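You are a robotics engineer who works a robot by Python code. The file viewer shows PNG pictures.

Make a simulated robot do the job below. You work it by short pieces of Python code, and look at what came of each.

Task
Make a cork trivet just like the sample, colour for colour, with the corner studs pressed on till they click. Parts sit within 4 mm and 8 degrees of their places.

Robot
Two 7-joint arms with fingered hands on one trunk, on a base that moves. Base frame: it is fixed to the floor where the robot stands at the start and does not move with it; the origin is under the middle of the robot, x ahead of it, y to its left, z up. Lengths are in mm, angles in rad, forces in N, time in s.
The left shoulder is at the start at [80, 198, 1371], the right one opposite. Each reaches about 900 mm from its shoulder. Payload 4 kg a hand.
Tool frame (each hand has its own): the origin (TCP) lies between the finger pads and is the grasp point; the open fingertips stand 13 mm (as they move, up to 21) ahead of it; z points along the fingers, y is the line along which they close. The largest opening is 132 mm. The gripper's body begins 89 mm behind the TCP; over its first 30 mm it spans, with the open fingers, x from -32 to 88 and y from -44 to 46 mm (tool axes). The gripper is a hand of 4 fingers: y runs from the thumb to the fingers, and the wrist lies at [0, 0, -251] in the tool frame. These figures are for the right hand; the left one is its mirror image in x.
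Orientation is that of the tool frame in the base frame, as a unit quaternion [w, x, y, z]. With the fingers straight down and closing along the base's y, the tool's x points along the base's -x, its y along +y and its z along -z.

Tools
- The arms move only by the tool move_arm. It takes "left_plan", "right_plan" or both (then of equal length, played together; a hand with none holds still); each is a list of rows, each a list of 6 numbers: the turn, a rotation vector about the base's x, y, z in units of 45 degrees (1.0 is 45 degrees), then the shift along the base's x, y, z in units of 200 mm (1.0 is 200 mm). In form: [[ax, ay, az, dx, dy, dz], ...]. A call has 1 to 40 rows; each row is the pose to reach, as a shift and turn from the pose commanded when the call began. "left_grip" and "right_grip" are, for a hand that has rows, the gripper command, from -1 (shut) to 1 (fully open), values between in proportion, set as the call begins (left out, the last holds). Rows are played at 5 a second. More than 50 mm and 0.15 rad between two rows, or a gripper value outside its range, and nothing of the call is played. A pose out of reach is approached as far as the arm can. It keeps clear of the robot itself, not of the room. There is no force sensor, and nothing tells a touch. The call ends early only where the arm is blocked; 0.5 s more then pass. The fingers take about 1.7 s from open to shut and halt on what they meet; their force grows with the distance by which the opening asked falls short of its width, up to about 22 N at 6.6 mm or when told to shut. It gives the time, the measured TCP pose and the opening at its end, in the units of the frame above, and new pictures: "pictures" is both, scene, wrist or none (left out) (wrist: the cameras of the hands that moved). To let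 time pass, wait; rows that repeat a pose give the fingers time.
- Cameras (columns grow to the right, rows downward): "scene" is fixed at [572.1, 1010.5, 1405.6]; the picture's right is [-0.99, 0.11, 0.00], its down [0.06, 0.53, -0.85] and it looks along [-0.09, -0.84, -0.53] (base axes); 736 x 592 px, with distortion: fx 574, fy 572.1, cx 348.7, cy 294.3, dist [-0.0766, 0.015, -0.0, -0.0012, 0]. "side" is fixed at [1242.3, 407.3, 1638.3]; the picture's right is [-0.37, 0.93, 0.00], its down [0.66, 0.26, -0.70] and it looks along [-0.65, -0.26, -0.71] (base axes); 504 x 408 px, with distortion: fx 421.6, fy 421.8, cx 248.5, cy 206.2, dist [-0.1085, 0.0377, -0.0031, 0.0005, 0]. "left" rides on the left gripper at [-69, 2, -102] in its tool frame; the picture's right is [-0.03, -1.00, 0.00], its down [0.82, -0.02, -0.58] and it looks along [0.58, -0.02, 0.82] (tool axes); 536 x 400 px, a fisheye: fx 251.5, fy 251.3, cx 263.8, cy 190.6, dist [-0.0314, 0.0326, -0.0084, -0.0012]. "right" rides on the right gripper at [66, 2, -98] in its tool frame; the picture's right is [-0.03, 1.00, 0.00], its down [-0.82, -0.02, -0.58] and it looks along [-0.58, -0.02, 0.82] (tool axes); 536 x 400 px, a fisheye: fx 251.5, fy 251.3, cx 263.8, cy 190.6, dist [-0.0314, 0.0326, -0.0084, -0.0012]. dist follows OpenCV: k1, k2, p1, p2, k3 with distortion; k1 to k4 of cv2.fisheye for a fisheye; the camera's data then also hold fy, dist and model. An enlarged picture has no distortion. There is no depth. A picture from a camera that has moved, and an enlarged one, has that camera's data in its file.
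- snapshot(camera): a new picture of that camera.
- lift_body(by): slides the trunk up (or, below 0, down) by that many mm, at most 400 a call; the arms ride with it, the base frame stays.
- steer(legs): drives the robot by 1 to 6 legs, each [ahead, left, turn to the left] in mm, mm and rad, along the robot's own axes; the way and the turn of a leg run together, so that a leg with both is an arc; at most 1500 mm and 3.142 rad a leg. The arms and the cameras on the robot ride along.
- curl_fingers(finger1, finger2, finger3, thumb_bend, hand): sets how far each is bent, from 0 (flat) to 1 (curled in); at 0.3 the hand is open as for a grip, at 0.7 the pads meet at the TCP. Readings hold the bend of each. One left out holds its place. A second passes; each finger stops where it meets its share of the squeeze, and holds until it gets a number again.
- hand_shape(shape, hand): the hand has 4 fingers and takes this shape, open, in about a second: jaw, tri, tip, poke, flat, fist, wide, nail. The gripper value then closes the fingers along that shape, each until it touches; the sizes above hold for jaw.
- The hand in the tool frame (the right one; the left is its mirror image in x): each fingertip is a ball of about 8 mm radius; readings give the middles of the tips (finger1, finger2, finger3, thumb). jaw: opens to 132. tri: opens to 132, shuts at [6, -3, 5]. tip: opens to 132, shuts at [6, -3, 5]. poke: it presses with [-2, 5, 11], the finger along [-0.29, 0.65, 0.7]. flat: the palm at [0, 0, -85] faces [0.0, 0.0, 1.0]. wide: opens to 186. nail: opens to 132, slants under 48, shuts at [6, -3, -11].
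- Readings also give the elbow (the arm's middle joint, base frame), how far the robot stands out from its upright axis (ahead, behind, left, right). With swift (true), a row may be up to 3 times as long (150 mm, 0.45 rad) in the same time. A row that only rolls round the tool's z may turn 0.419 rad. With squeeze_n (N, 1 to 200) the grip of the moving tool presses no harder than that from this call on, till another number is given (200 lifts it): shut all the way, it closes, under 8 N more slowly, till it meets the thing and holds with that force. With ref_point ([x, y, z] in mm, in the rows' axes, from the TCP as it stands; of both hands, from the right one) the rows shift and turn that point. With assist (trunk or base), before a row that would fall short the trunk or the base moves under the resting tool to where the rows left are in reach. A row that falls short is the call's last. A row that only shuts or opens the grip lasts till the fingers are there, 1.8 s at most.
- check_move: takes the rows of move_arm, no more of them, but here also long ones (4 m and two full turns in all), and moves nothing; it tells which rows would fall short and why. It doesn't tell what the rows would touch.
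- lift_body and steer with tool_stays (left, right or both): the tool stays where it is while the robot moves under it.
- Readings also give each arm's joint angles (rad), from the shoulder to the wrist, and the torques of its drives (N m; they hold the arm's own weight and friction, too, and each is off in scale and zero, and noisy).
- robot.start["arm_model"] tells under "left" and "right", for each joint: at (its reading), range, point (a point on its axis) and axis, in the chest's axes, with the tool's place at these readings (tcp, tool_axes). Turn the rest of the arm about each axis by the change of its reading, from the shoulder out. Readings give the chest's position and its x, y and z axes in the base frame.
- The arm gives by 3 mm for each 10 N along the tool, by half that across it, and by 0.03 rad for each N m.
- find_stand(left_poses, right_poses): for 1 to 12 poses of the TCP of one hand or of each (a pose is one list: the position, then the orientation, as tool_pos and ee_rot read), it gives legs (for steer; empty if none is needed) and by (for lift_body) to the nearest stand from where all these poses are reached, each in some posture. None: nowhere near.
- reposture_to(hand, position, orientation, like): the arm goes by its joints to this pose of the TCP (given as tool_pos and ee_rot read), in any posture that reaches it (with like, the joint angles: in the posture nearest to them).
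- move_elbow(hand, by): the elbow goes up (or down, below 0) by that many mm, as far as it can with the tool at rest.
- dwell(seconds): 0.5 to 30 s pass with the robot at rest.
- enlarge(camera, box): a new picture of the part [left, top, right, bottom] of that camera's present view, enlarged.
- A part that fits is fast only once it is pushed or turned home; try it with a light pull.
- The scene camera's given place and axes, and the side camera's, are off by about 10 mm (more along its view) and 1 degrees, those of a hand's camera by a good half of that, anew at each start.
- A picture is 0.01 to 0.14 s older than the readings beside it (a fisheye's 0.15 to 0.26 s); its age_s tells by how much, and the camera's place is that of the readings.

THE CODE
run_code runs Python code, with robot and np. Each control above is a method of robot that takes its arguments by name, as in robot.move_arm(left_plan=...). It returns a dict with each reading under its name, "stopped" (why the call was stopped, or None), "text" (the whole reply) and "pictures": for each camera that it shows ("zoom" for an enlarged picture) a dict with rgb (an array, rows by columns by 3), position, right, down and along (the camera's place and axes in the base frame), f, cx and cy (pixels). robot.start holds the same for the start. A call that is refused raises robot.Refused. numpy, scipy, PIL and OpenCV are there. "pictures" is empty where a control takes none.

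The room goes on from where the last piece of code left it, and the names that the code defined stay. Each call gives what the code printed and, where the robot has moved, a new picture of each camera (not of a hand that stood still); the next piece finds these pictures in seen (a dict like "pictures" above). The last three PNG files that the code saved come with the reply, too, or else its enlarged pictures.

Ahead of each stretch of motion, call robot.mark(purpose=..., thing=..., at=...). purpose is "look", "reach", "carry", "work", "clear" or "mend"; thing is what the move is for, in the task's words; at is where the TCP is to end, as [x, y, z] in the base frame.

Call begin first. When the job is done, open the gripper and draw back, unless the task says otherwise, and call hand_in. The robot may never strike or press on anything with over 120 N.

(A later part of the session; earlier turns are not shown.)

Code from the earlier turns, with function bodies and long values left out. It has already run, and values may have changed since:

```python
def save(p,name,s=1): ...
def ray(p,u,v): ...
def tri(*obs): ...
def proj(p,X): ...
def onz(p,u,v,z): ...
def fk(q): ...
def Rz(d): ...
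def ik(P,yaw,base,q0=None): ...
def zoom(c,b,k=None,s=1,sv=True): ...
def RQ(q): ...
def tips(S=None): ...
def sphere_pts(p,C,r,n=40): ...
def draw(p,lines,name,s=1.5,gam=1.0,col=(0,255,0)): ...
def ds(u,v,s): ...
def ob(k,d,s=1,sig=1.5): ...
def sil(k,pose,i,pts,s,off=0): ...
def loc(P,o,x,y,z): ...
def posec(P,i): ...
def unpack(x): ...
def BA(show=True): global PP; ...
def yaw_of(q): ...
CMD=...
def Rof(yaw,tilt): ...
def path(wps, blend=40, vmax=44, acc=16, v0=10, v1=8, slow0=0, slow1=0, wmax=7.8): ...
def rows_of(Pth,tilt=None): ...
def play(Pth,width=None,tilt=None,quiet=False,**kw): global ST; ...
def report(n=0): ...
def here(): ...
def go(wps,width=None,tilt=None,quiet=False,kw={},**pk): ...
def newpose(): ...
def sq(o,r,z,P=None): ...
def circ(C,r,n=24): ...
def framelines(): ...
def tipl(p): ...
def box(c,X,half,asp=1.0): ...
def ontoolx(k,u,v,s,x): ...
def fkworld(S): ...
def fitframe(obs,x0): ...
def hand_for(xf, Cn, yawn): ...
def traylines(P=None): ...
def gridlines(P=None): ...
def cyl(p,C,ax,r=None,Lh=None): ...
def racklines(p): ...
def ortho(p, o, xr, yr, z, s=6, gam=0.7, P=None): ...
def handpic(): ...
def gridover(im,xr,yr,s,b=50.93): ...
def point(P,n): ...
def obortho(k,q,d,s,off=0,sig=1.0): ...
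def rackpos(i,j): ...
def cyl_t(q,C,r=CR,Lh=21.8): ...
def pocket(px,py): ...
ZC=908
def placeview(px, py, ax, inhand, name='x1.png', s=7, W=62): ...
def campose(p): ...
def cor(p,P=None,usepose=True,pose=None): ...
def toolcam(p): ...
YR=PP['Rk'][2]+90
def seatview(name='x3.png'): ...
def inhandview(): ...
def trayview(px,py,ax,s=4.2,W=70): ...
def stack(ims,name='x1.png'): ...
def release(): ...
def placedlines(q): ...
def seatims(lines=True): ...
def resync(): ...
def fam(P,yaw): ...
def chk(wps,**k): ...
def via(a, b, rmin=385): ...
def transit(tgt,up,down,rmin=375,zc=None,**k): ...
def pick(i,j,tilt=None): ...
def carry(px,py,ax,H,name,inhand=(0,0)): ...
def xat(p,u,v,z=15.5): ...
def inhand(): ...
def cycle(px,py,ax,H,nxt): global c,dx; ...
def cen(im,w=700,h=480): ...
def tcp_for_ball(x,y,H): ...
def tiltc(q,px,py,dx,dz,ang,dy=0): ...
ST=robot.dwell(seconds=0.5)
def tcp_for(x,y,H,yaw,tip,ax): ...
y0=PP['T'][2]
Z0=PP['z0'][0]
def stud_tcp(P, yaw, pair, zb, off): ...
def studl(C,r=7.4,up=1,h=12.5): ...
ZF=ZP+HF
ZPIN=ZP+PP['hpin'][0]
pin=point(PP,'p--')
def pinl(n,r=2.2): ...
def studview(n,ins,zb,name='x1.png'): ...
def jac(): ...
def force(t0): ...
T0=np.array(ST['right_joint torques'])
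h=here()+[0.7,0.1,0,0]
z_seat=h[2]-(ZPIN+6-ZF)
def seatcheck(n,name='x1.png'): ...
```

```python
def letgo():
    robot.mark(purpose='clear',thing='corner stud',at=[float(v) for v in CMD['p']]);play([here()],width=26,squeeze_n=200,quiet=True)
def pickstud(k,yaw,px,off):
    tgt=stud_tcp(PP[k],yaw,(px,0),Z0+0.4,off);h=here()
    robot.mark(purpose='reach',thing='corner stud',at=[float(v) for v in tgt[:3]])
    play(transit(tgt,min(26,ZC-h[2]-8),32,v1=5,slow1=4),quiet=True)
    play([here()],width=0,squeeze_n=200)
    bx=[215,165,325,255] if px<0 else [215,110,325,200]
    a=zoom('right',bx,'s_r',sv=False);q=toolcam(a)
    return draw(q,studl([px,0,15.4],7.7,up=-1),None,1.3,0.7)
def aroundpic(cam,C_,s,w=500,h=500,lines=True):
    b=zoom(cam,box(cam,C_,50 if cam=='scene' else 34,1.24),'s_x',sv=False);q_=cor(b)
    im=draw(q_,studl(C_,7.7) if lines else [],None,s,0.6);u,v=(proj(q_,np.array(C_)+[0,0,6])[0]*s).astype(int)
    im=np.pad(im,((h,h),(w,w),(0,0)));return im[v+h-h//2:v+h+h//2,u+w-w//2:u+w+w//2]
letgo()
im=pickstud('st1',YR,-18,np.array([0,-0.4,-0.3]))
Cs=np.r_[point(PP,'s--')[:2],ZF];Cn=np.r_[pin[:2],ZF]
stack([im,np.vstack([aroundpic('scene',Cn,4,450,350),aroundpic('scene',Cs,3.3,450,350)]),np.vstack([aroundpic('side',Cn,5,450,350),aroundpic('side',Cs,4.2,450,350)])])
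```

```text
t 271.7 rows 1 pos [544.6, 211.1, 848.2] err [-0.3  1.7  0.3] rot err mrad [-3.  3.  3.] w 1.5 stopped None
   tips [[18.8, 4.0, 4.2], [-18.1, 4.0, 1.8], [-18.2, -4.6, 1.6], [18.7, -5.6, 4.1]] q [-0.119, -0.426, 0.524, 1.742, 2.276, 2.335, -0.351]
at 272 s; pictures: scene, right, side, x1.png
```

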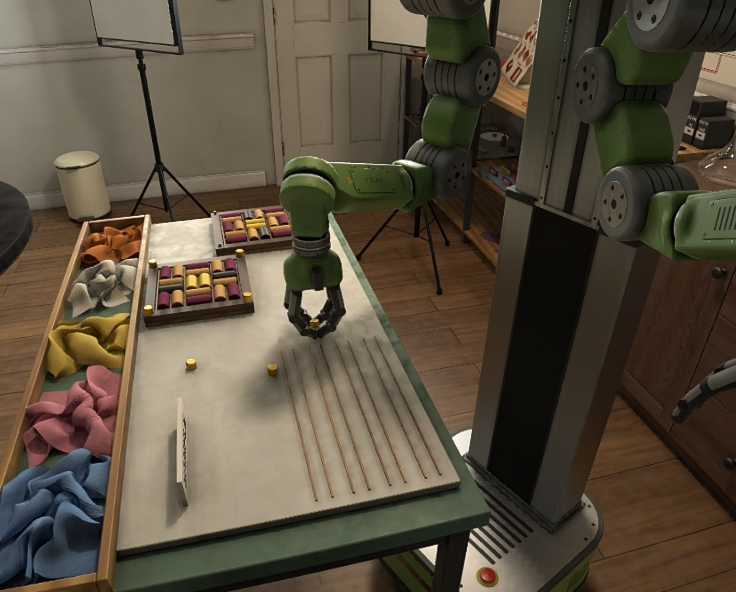

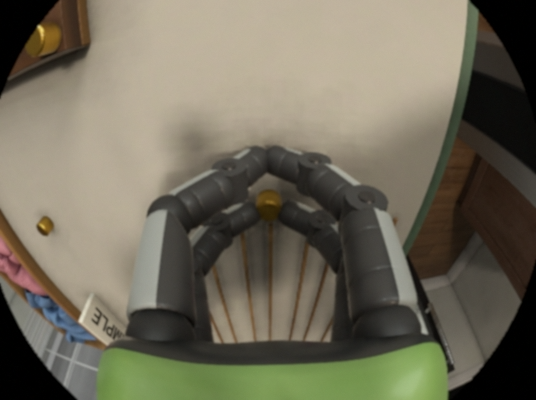

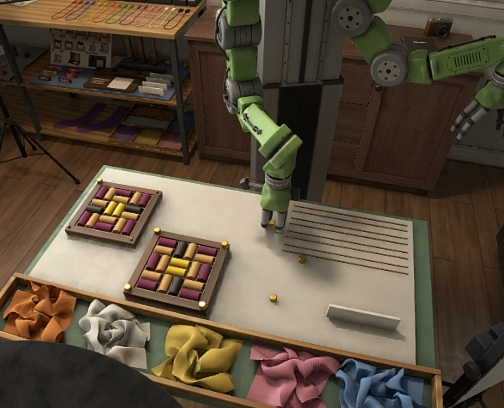

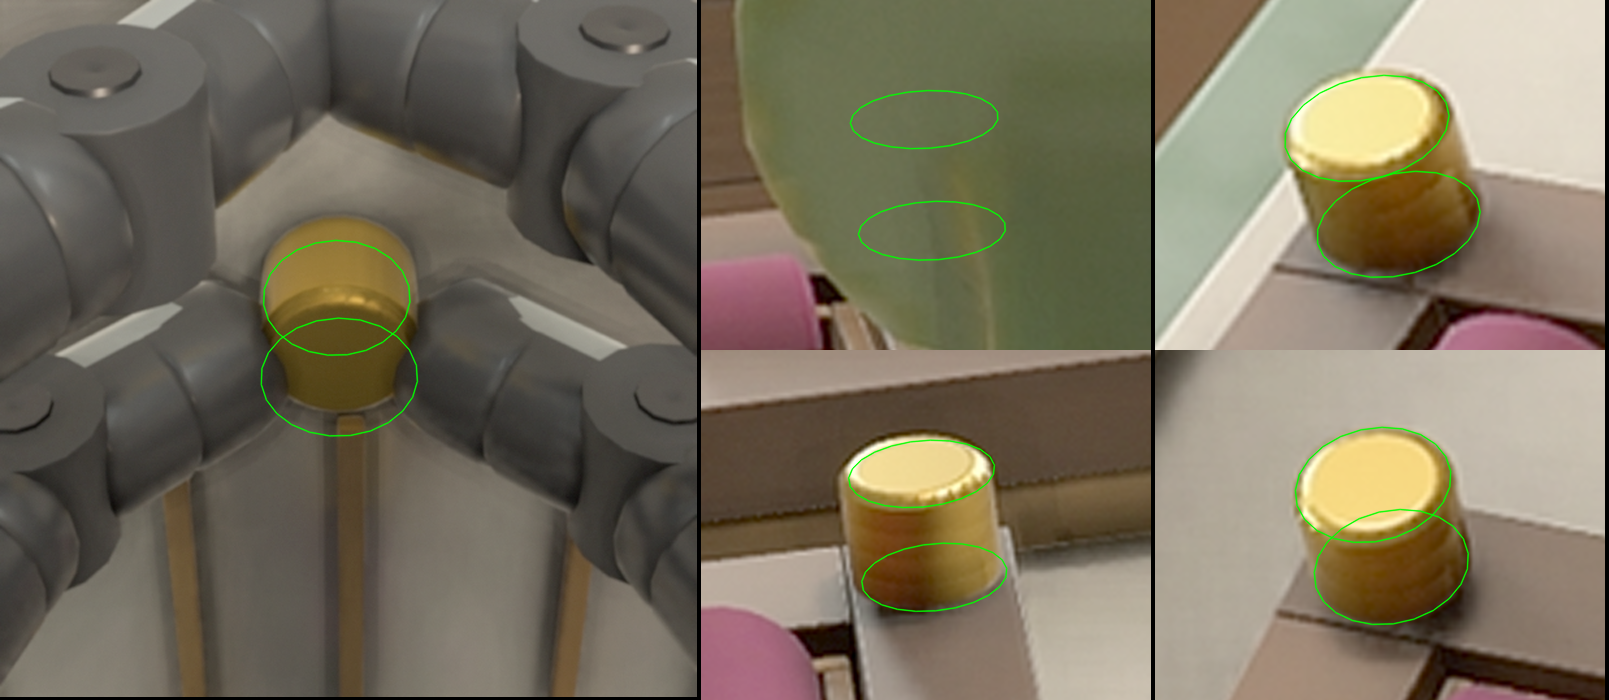

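```python
ST=robot.dwell(seconds=0.5);report()
a=zoom('right',[215,140,325,240],'s_r',sv=False);q=toolcam(a)
C1=np.r_[PP['st1'],Z0]
stack([draw(q,studl([-18,0,15.4],7.7,up=-1),None,1.2,0.7),aroundpic('scene',C1,2,600,640),aroundpic('side',C1,3,600,640)])
```

```text
t 272.2 rows 0 pos [544.6, 211.0, 848.2] err [-0.3  1.6  0.3] rot err mrad [-3.  3.  3.] w 1.3 stopped None
   tips [[18.8, 4.0, 4.2], [-18.1, 4.0, 1.8], [-18.2, -4.6, 1.6], [18.7, -5.6, 4.1]] q [-0.119, -0.426, 0.524, 1.742, 2.276, 2.335, -0.353]
at 272 s; pictures: scene, side, x1.png
```

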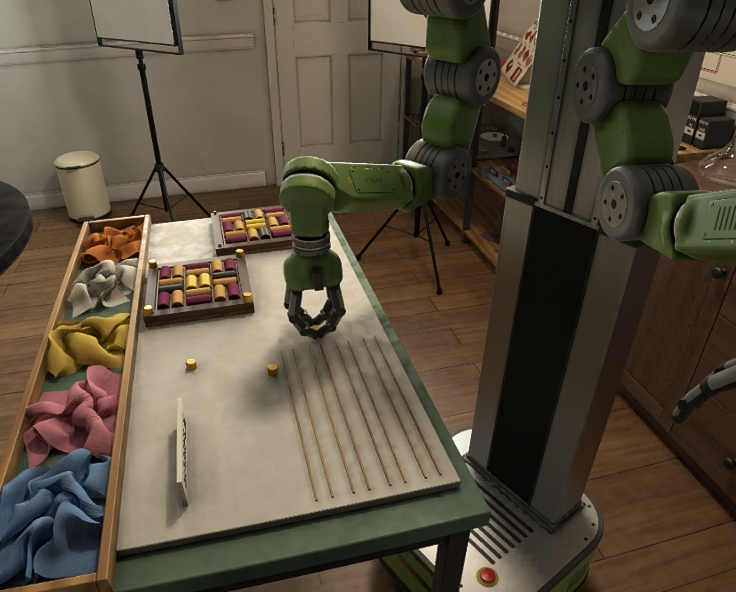

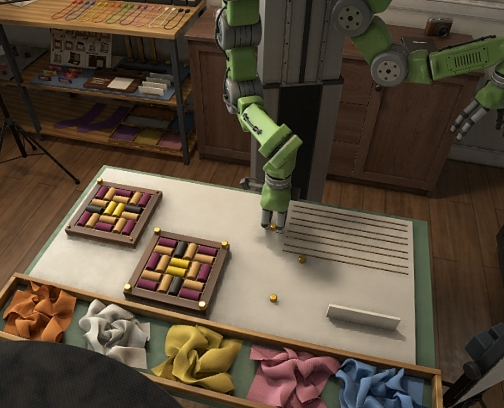

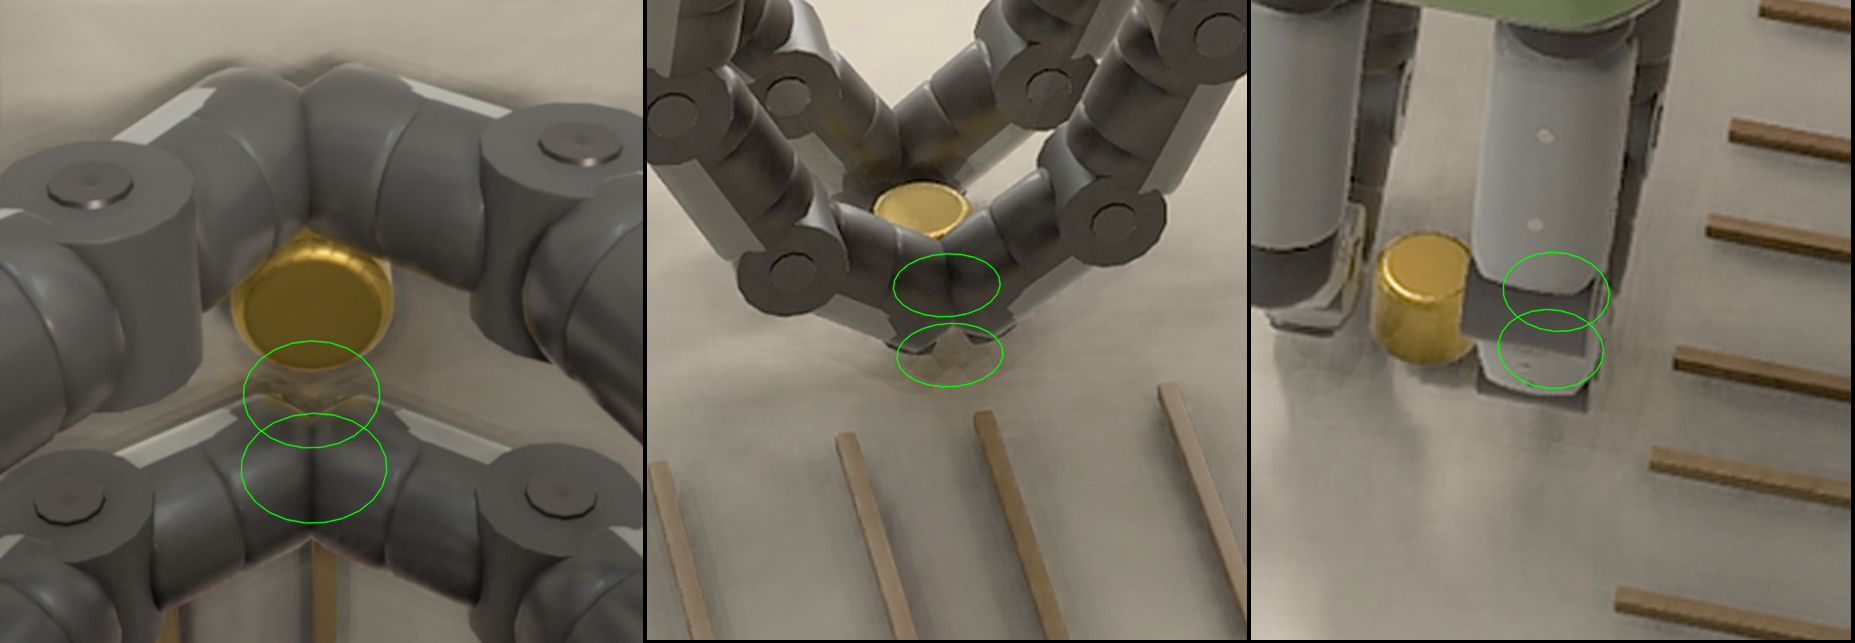

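```python
def tool_at(p,u,v,s,z):
    o,d=ray(toolcam(p),*ds(u,v,s));return o+d*(z-o[2])/d[2]
s_t=tool_at(a,313,311,1.2,3.0);print(s_t, tri((cor(zoom('scene',box('scene',C1,50,1.24),'s_x',sv=False)),368,294))[0] if 0 else '')
dv=CMD['R']@np.array([s_t[0]+18,s_t[1],0]);tgt=here()+[dv[0],dv[1],-1.2,0];print(dv)
robot.mark(purpose='mend',thing='corner stud',at=[float(v) for v in tgt[:3]])
play([here()],width=27,quiet=True)
play(np.vstack([path([tgt],vmax=10,v0=6,v1=4),tgt,tgt]))
a=zoom('right',[215,165,325,255],'s_r',sv=False);q=toolcam(a)
stack([draw(q,studl([-18,0,14.2],7.9,up=-1)+[(sphere_pts(q,np.array(c_),8),(255,80,80)) for c_ in ST['right_fingertips']],None,1.4,0.7),aroundpic('side',np.r_[(tgt[:3]+CMD['R']@[-18,0,0])[:2],Z0],3,600,640)])
```

```text
[2.36 0.17 3.  ] 
[  2.5 -20.2   0. ]
t 274.3 rows 5 pos [547.2, 191.1, 848.0] err [-0.2  1.9  1.3] rot err mrad [-3.  3.  3.] w 27.7 stopped None
   tips [[18.3, 21.2, 5.1], [-18.0, 20.9, 5.5], [-17.6, -20.4, 5.0], [18.3, -22.1, 4.6]] q [-0.054, -0.459, 0.529, 1.765, 2.285, 2.323, -0.408]
at 274 s; pictures: scene, right, side, x1.png
```

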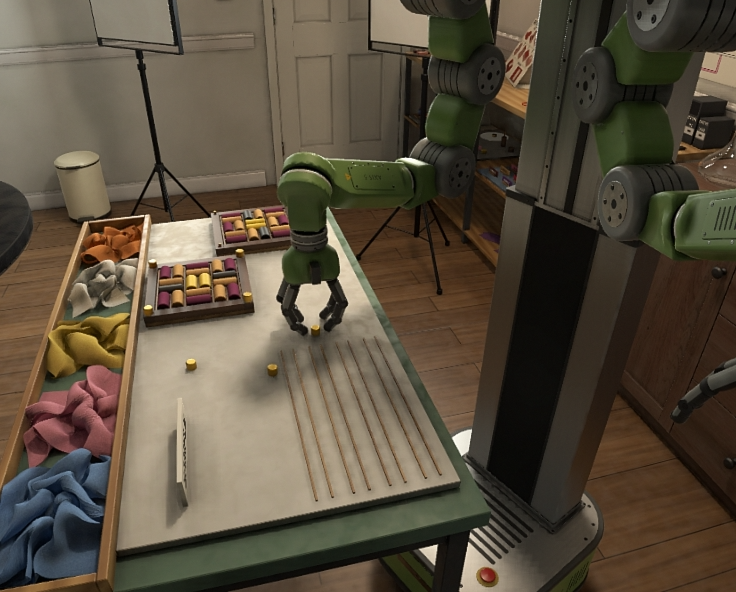

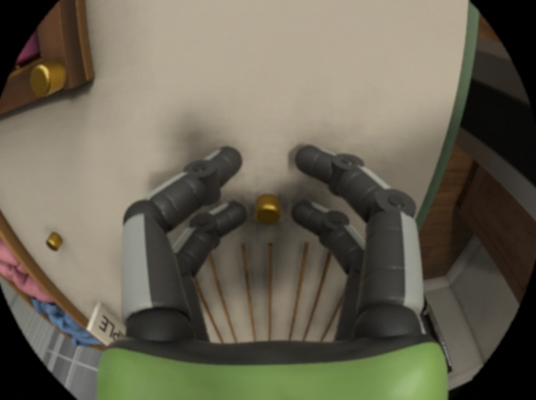

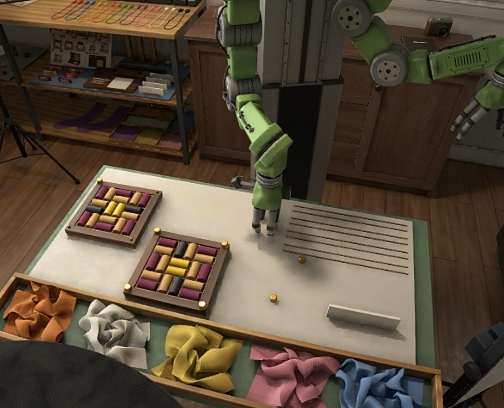

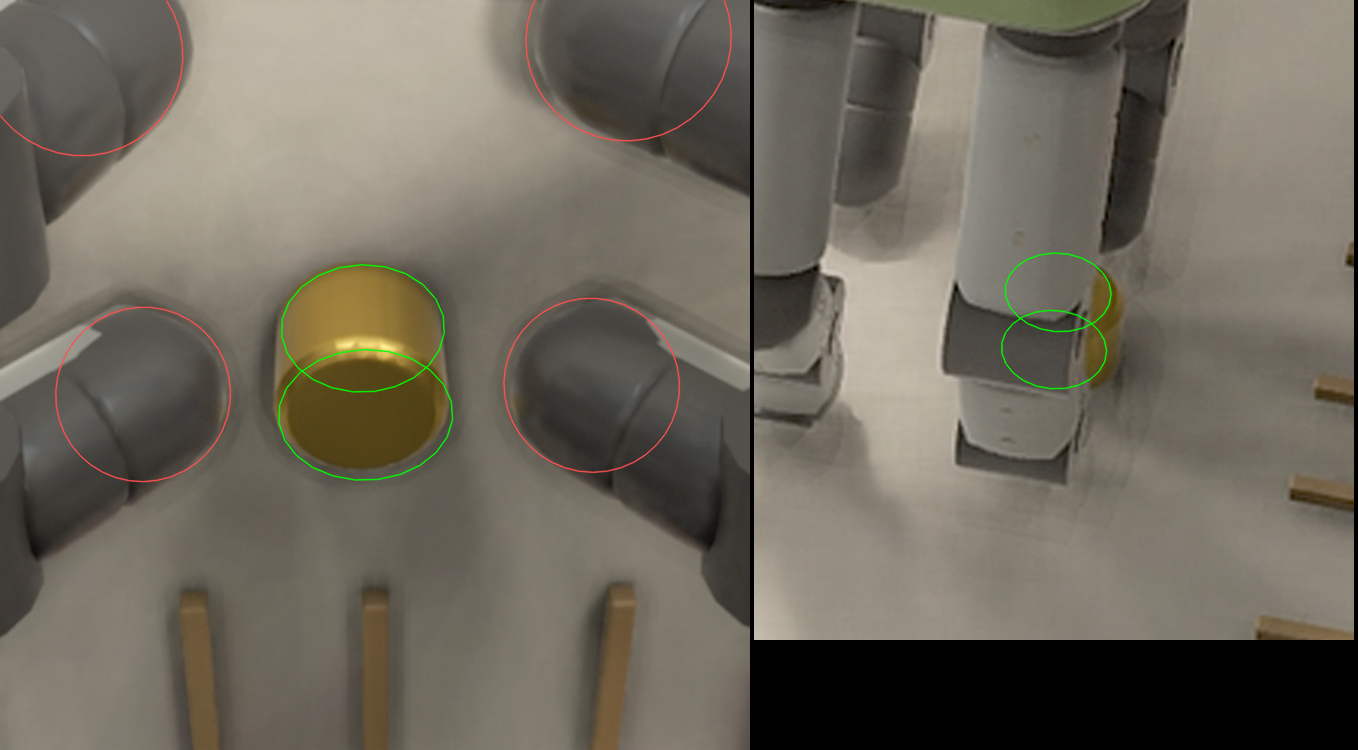

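```python
play([here()+[0,0.2,-1,0]],quiet=True)
play([here()],width=0,squeeze_n=12)
a=zoom('right',[215,165,325,255],'s_r',sv=False);q=toolcam(a)
stack([draw(q,studl([-18,0,14.2],7.9,up=-1),None,1.3,0.7)])
```

```text
t 276.7 rows 1 pos [547.6, 190.0, 846.7] err [0.2 0.6 1. ] rot err mrad [-3.  3.  3.] w 2.9 stopped None
   tips [[18.1, 5.3, 4.4], [-18.0, 14.4, 5.6], [-17.8, -12.1, 5.1], [17.9, -5.4, 4.2]] q [-0.052, -0.457, 0.525, 1.765, 2.288, 2.318, -0.405]
at 277 s; pictures: scene, right, side, x1.png
```

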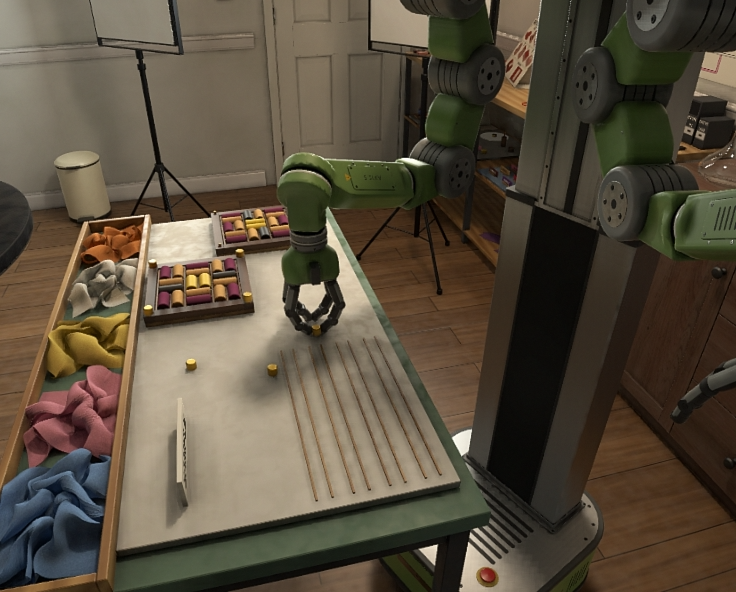

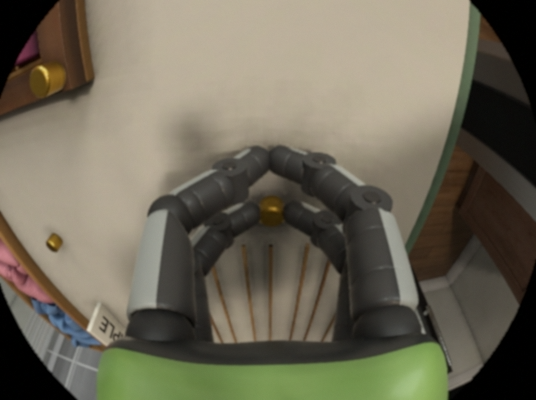

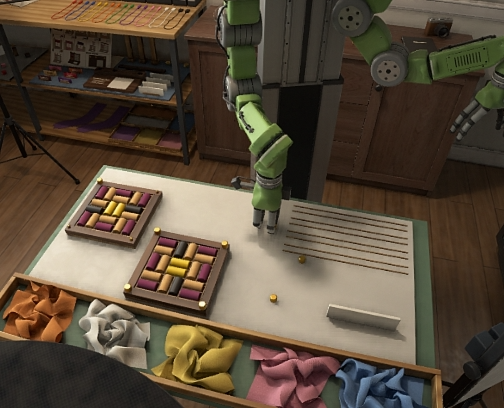

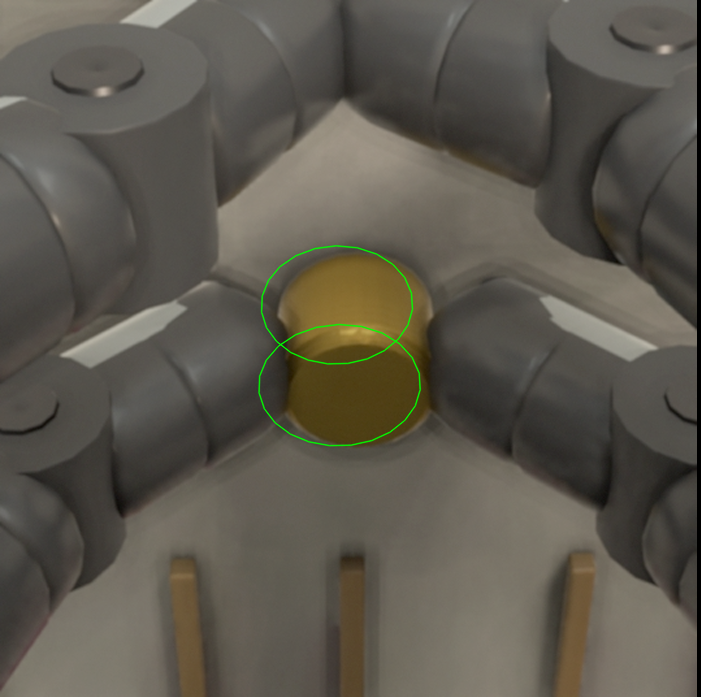

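```python
OFFS=np.array([0.6,-0.8,-0.3])
def hover(n,ins,yaw,gh=14.2,rmin=335):
    pin=point(PP,'p'+n);tgt=stud_tcp(pin,yaw,ins,ZPIN+6+gh-15,OFFS)
    robot.mark(purpose='carry',thing='corner stud',at=[float(v) for v in stud_tcp(pin,yaw,ins,ZF+gh-15,0*OFFS)[:3]])
    Pth=transit(tgt,30,12,rmin=rmin,zc=897,v1=3)
    t_=robot.check_move(right_plan=rows_of(Pth)[0])['text'];assert t_.startswith('every'),t_
    play(np.vstack([Pth,tgt,tgt]))
def studview(n,ins,gh=14.2,name='x1.png'):
    P_=point(PP,'p'+n);t=CMD['p']-OFFS
    a=zoom('right',box('right',np.r_[P_[:2],ZPIN+2],42),'s_r',sv=False);q=cor(a,pose=(t,CMD['R']))
    C_=t+CMD['R']@np.r_[ins,gh]
    ia=draw(q,studl(C_,7.9)+pinl(n,2.7),None,1.25,0.7)
    b=zoom('scene',box('scene',np.r_[P_[:2],ZPIN+2],50,1.24),'s_sc',sv=False);qb=cor(b)
    c_=zoom('side',box('side',np.r_[P_[:2],ZPIN+2],34,1.24),'s_sd',sv=False);qc=cor(c_)
    def around(q_,s,w=500,h=670):
        im=draw(q_,studl(C_,7.9)+pinl(n,2.7),None,s,0.6);u,v=(proj(q_,np.r_[P_[:2],ZPIN+2])[0]*s).astype(int)
        im=np.pad(im,((h,h),(w,w),(0,0)));return im[v+h-h//2:v+h+h//2,u+w-w//2:u+w+w//2]
    stack([ia,around(qb,3),around(qc,4)],name)
ins=np.array([-18.6,1.5]);hover('-+',ins,y0);studview('-+',ins)
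```

```text
t 280.2 rows 17 pos [542.0, -127.3, 882.6] err [ 2.   1.5 -0.3] rot err mrad [-4. -2. -4.] w 3.1 stopped None
   tips [[18.1, 5.3, 4.4], [-18.0, 14.4, 5.6], [-17.9, -11.0, 4.4], [17.9, -5.4, 4.2]] q [1.164, -0.464, 0.586, 1.82, 2.14, 2.52, -0.208]
at 280 s; pictures: scene, right, side, x1.png
```

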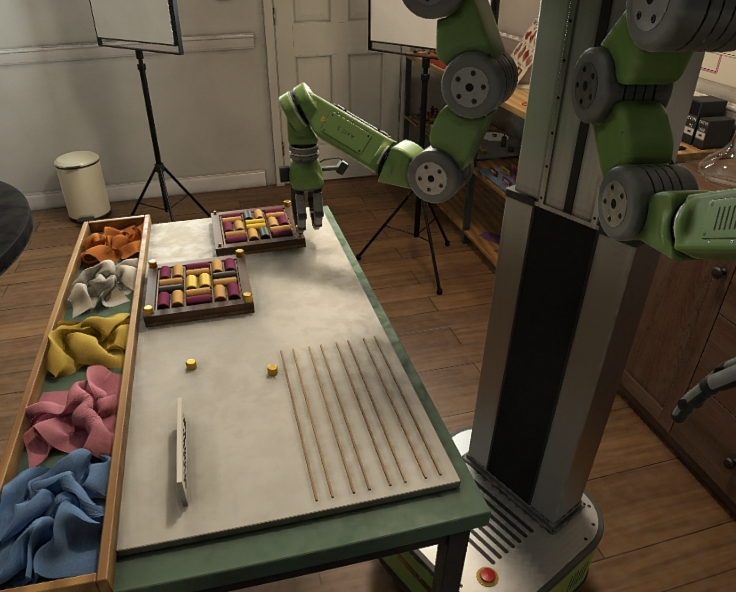

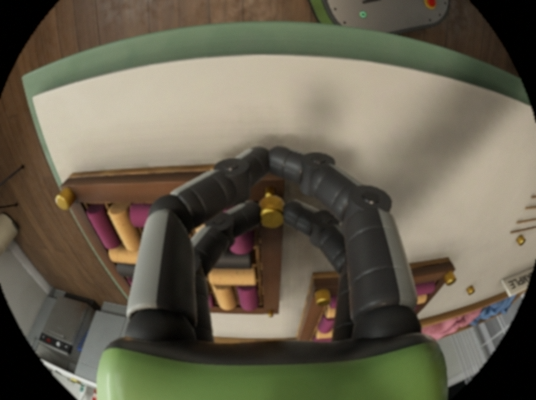

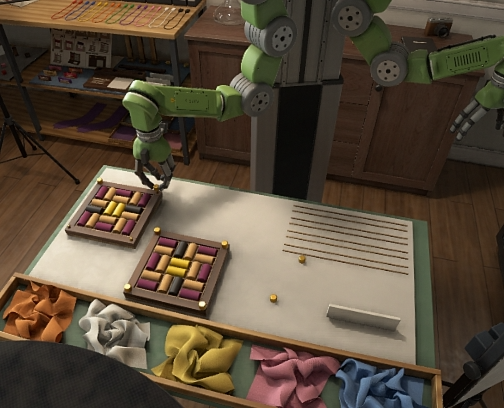

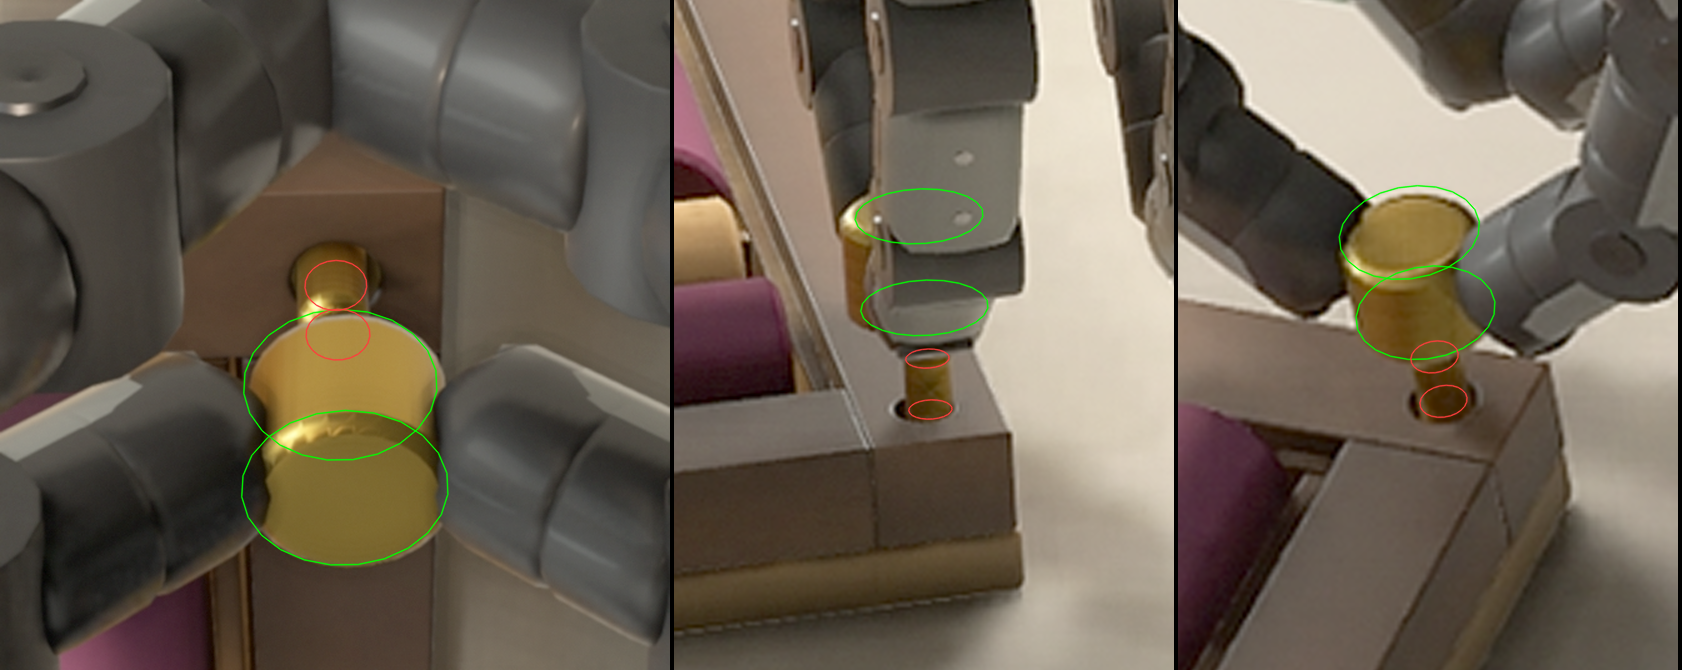

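```python
T0=np.array(ST['right_joint torques'])
h=here()+[-2.3,-0.6,0,0];z_seat=h[2]-(ZPIN+6-ZF);yaw=h[3]
robot.mark(purpose='work',thing='corner stud',at=[float(h[0]),float(h[1]),float(z_seat)])
play([np.r_[h[:2],z,yaw] for z in z_seat+np.array([13,10.5,7,4,1,-2,-4.5,-6.5])]);print('F',force(T0),ST['right_joint torques'],T0)
seatcheck('-+')
```

```text
t 282.1 rows 8 pos [538.2, -129.5, 867.6] err [ 0.5 -0.1  5.2] rot err mrad [-7. -9. -2.] w 3.7 stopped None
   tips [[18.1, 5.3, 4.4], [-18.0, 14.4, 5.6], [-18.3, -10.1, 3.4], [17.9, -5.4, 4.2]] q [1.176, -0.445, 0.515, 1.831, 2.217, 2.423, -0.147]
F 8.580616863985075 [-0.72, 1.97, 2.86, 3.62, 0.24, 0.03, -0.07] [-0.26  4.67  5.87  5.93 -0.16 -0.03 -0.01]
at 282 s; pictures: scene, right, side, x1.png
```

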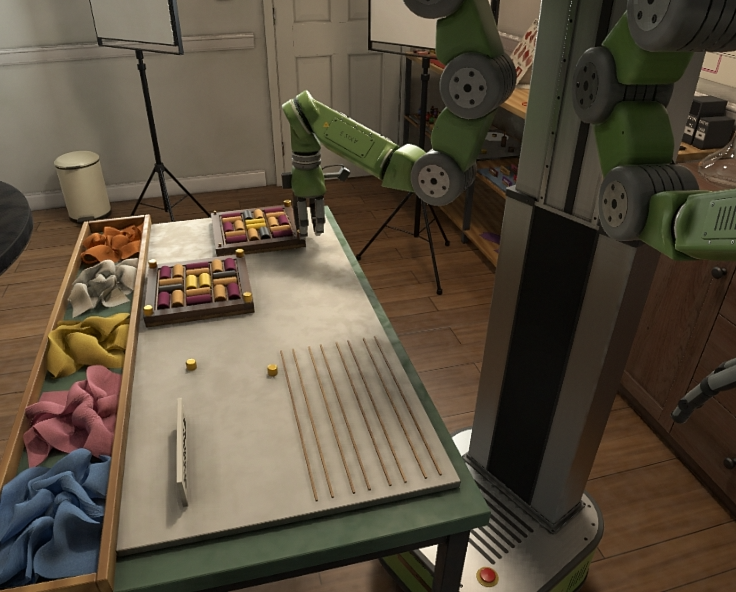

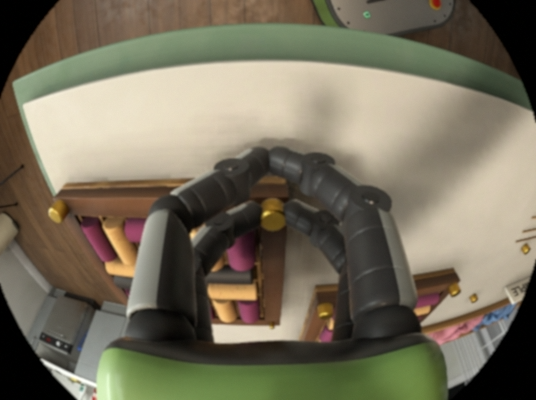

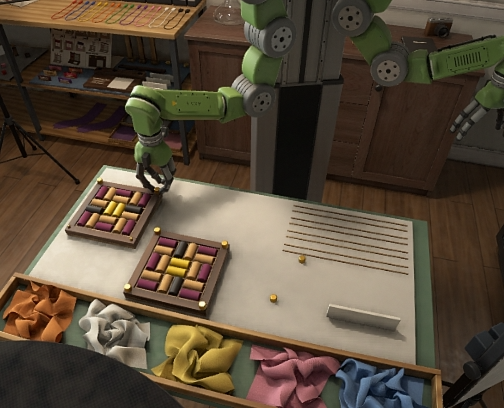

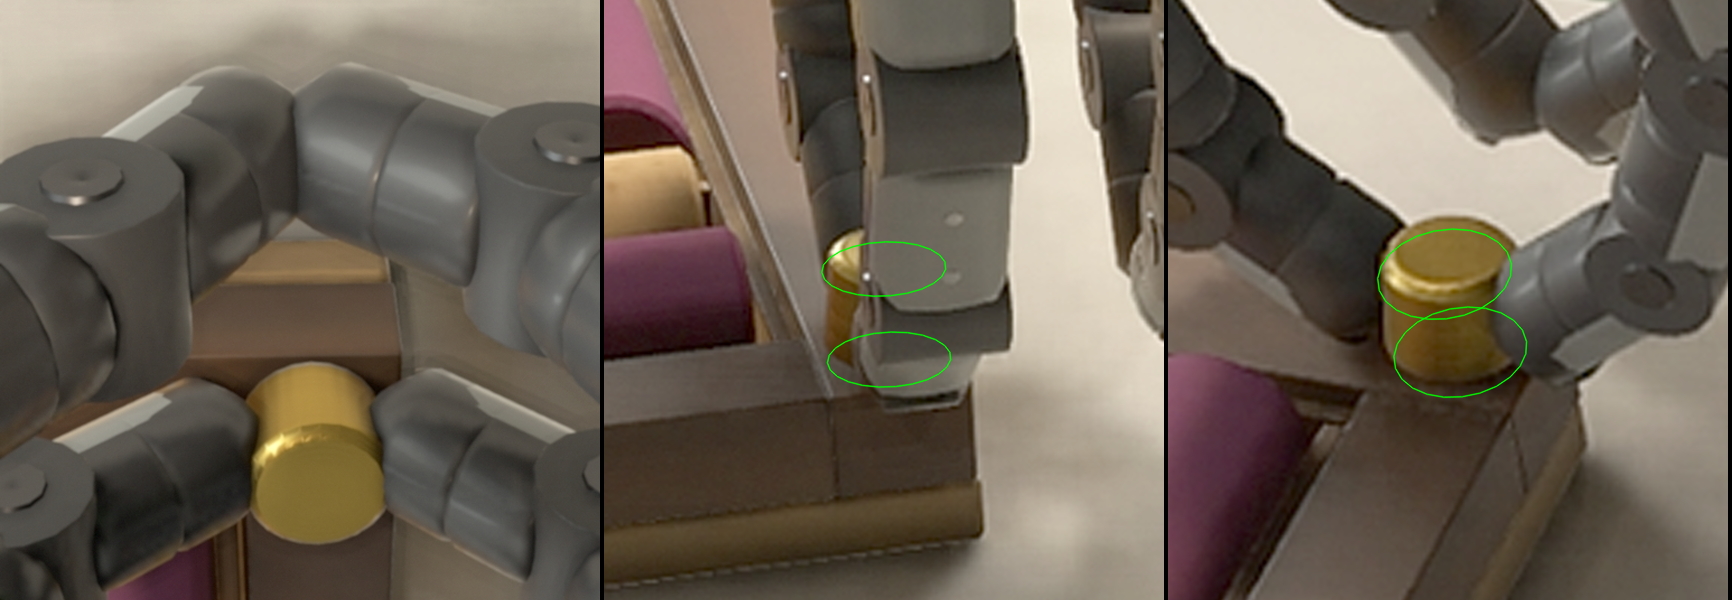

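```python
pin=point(PP,'p-+')
robot.mark(purpose='work',thing='corner stud',at=[float(h[0]),float(h[1]),float(ZF+24)])
play([np.r_[h[:2],z_seat-2,yaw],np.r_[h[:2],z_seat,yaw]],width=26,squeeze_n=200,quiet=True)
top=stud_tcp(pin,yaw,(-18,0),ZF+33-15,np.array([-0.6,-0.8,-0.3]));print(top-here())
go([here()+[0,0,12,0],top],blend=6,vmax=12,v0=6,v1=4,quiet=True)
play([here()],width=0)
T0=np.array(ST['right_joint torques'])
seatcheck('-+')
```

```text
[ 1.48  2.17 18.8   0.  ]
t 285.8 rows 1 pos [540.1, -126.1, 886.6] err [ 0.9  1.2 -1.1] rot err mrad [-2. -4. -2.] w 0.0 stopped None
   tips [[18.0, 8.2, 6.7], [-18.0, 7.1, 5.6], [-17.9, -5.3, 6.0], [17.8, -5.0, 6.3]] q [1.164, -0.476, 0.6, 1.826, 2.126, 2.538, -0.223]
at 286 s; pictures: scene, right, side, x1.png
```

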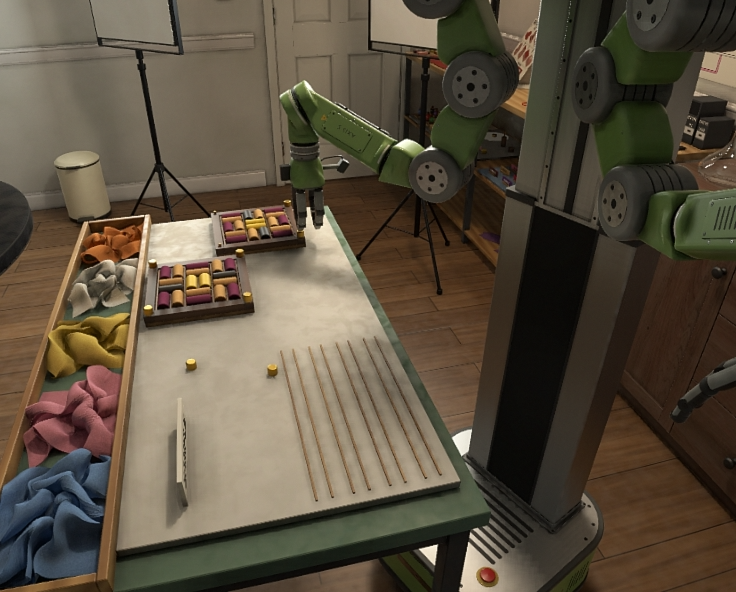

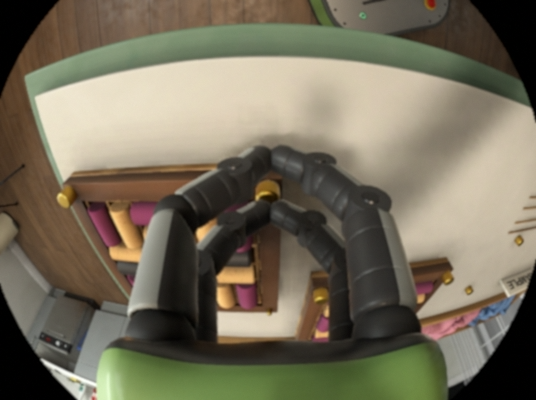

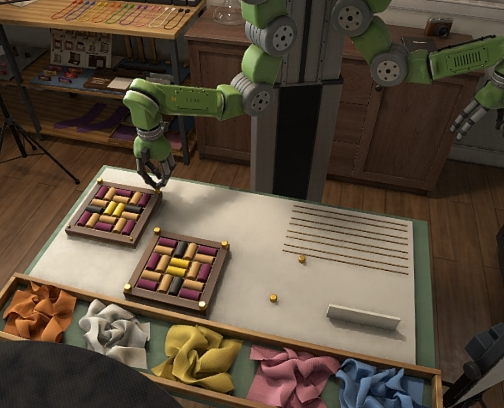

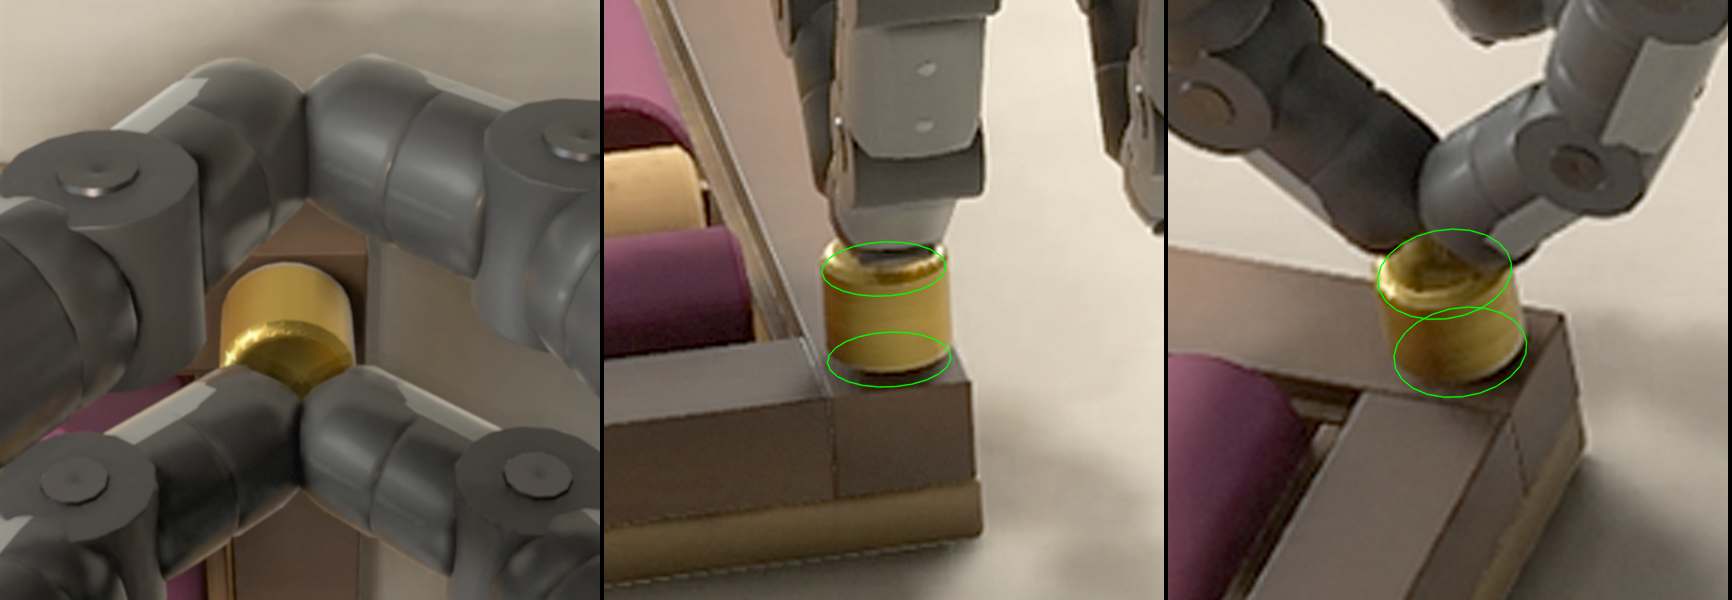

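```python
h=here()+[-0.3,-0.5,0,0]
play([h+[0,0,-d,0] for d in (4,7.5,11,14.5)]);print('F',force(T0),ST['right_joint torques'],T0)
seatcheck('-+')
```

```text
t 287.3 rows 4 pos [538.5, -126.8, 880.5] err [-0.4  1.   7.3] rot err mrad [ -9. -17.  -2.] w 0.0 stopped None
   tips [[18.2, 6.3, 5.2], [-17.7, 6.1, 4.5], [-16.8, -3.0, 3.9], [17.9, -2.5, 4.9]] q [1.169, -0.461, 0.56, 1.838, 2.171, 2.484, -0.185]
F 12.20883028519269 [0.43, 0.92, 1.77, 1.94, 0.33, -0.18, -0.07] [-0.2   4.45  5.73  5.94 -0.03 -0.11 -0.06]
at 287 s; pictures: scene, right, side, x1.png
```

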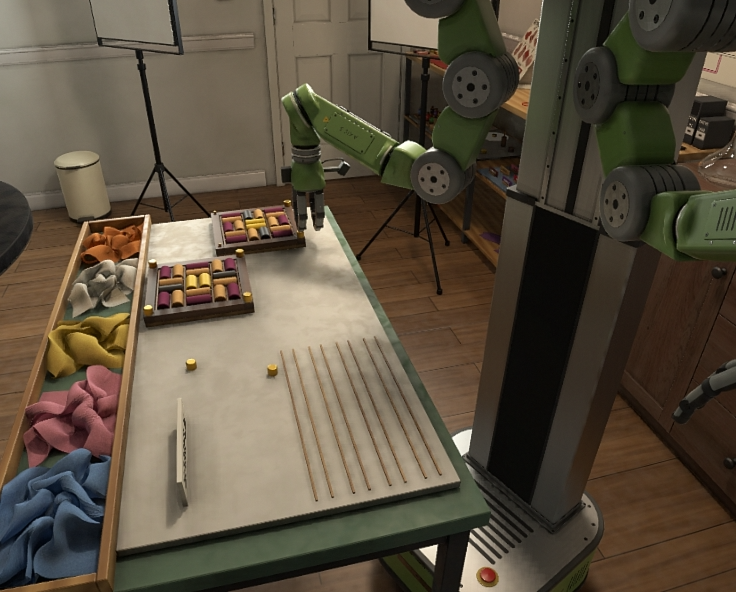

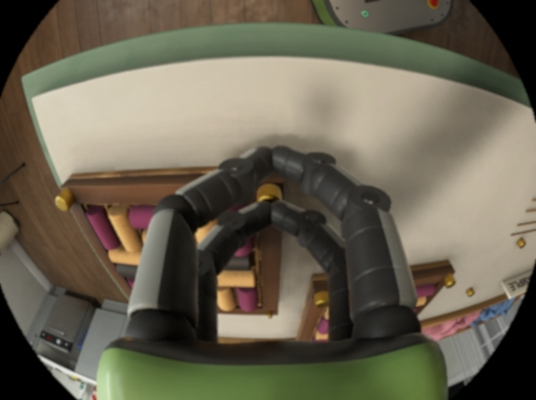

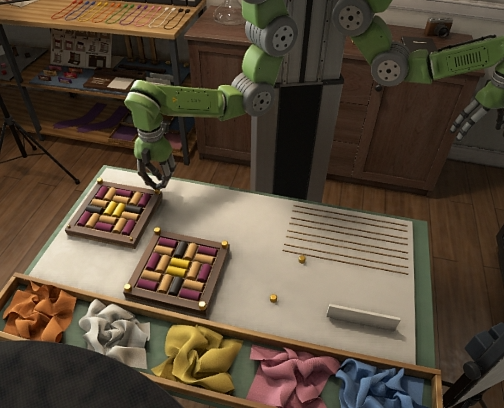

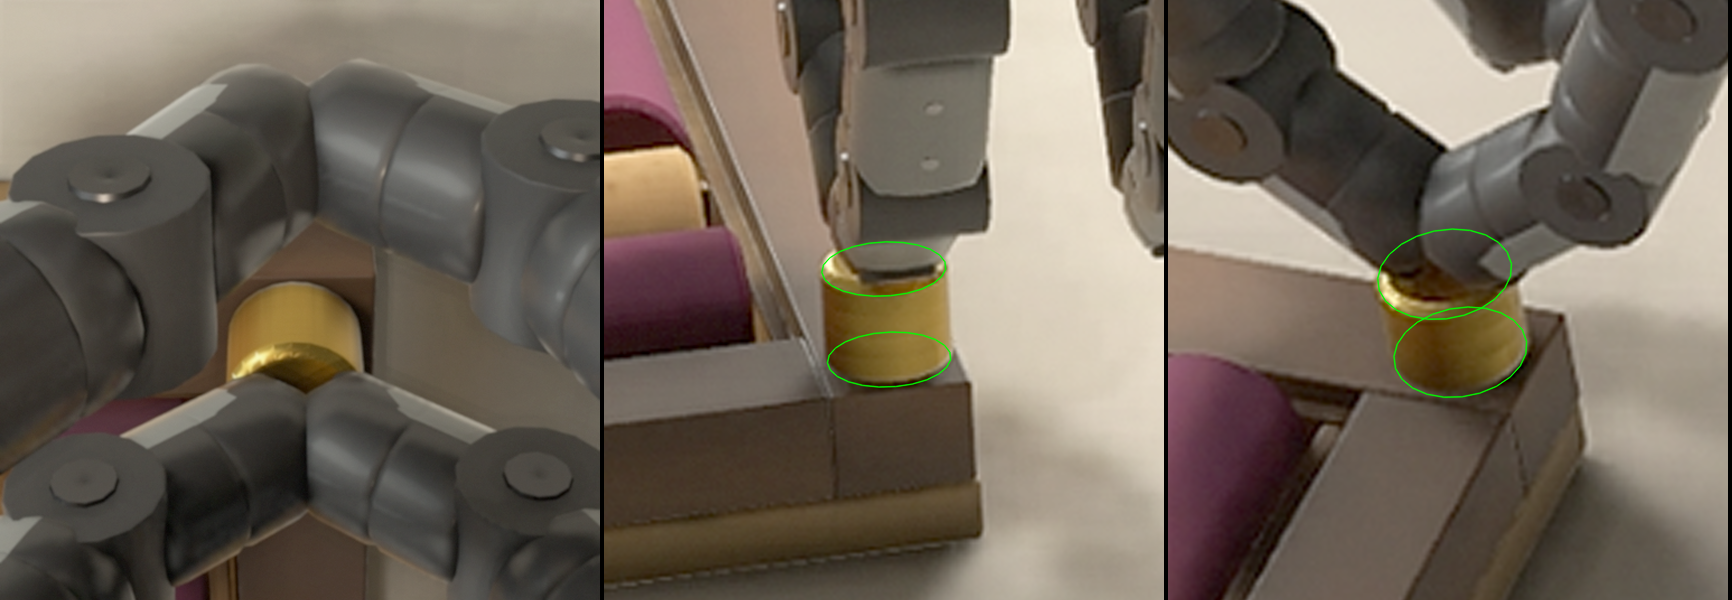

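```python
OFFP=np.array([0.2,-1.2,-0.4])
def reachstud(k,yaw,px,gh=14.8,first=None,width=None):
    tgt=stud_tcp(PP[k],yaw,(px,0),Z0+gh-15,OFFP);h=here()
    robot.mark(purpose='reach',thing='corner stud',at=[float(v) for v in tgt[:3]])
    Pth=transit(tgt,min(24,ZC-h[2]-10),32,v1=5,slow1=4)
    play(np.vstack([Pth,tgt,tgt]),width=width)
    bx=[215,165,325,255] if px<0 else [213,115,323,205]
    a=zoom('right',bx,'s_r',sv=False);q=toolcam(a)
    return draw(q,studl([px,0,gh],7.9,up=-1)+[(sphere_pts(q,np.array(c_),8),(255,80,80)) for c_ in ST['right_fingertips']],None,1.3,0.7)
robot.mark(purpose='clear',thing='corner stud',at=[float(h[0]),float(h[1]),float(ZF+36)])
play([h+[0,0,-6,0],h+[0,0,3,0]],quiet=True)
im=reachstud('st2',y0,18,width=27)
Cn=np.r_[point(PP,'p-+')[:2],ZF];Cm=np.r_[point(PP,'p--')[:2],ZF];Cs=np.r_[point(PP,'s--')[:2],ZF]
stack([im]+[np.vstack([aroundpic('scene',C_,s_,380,350),aroundpic('side',C_,s_*1.27,380,350)]) for C_,s_ in ((Cm,4),(Cn,3.55),(Cs,3.3))])
```

```text
t 292.5 rows 18 pos [635.9, 309.7, 847.1] err [-0.3  1.  -0.1] rot err mrad [-2.  2.  0.] w 27.8 stopped None
   tips [[17.7, 22.2, 5.2], [-18.2, 21.1, 4.4], [-17.7, -21.0, 5.0], [18.9, -22.0, 4.0]] q [-0.173, 0.176, 0.126, 1.529, 2.29, 2.314, 1.276]
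at 293 s; pictures: scene, right, side, x1.png
```

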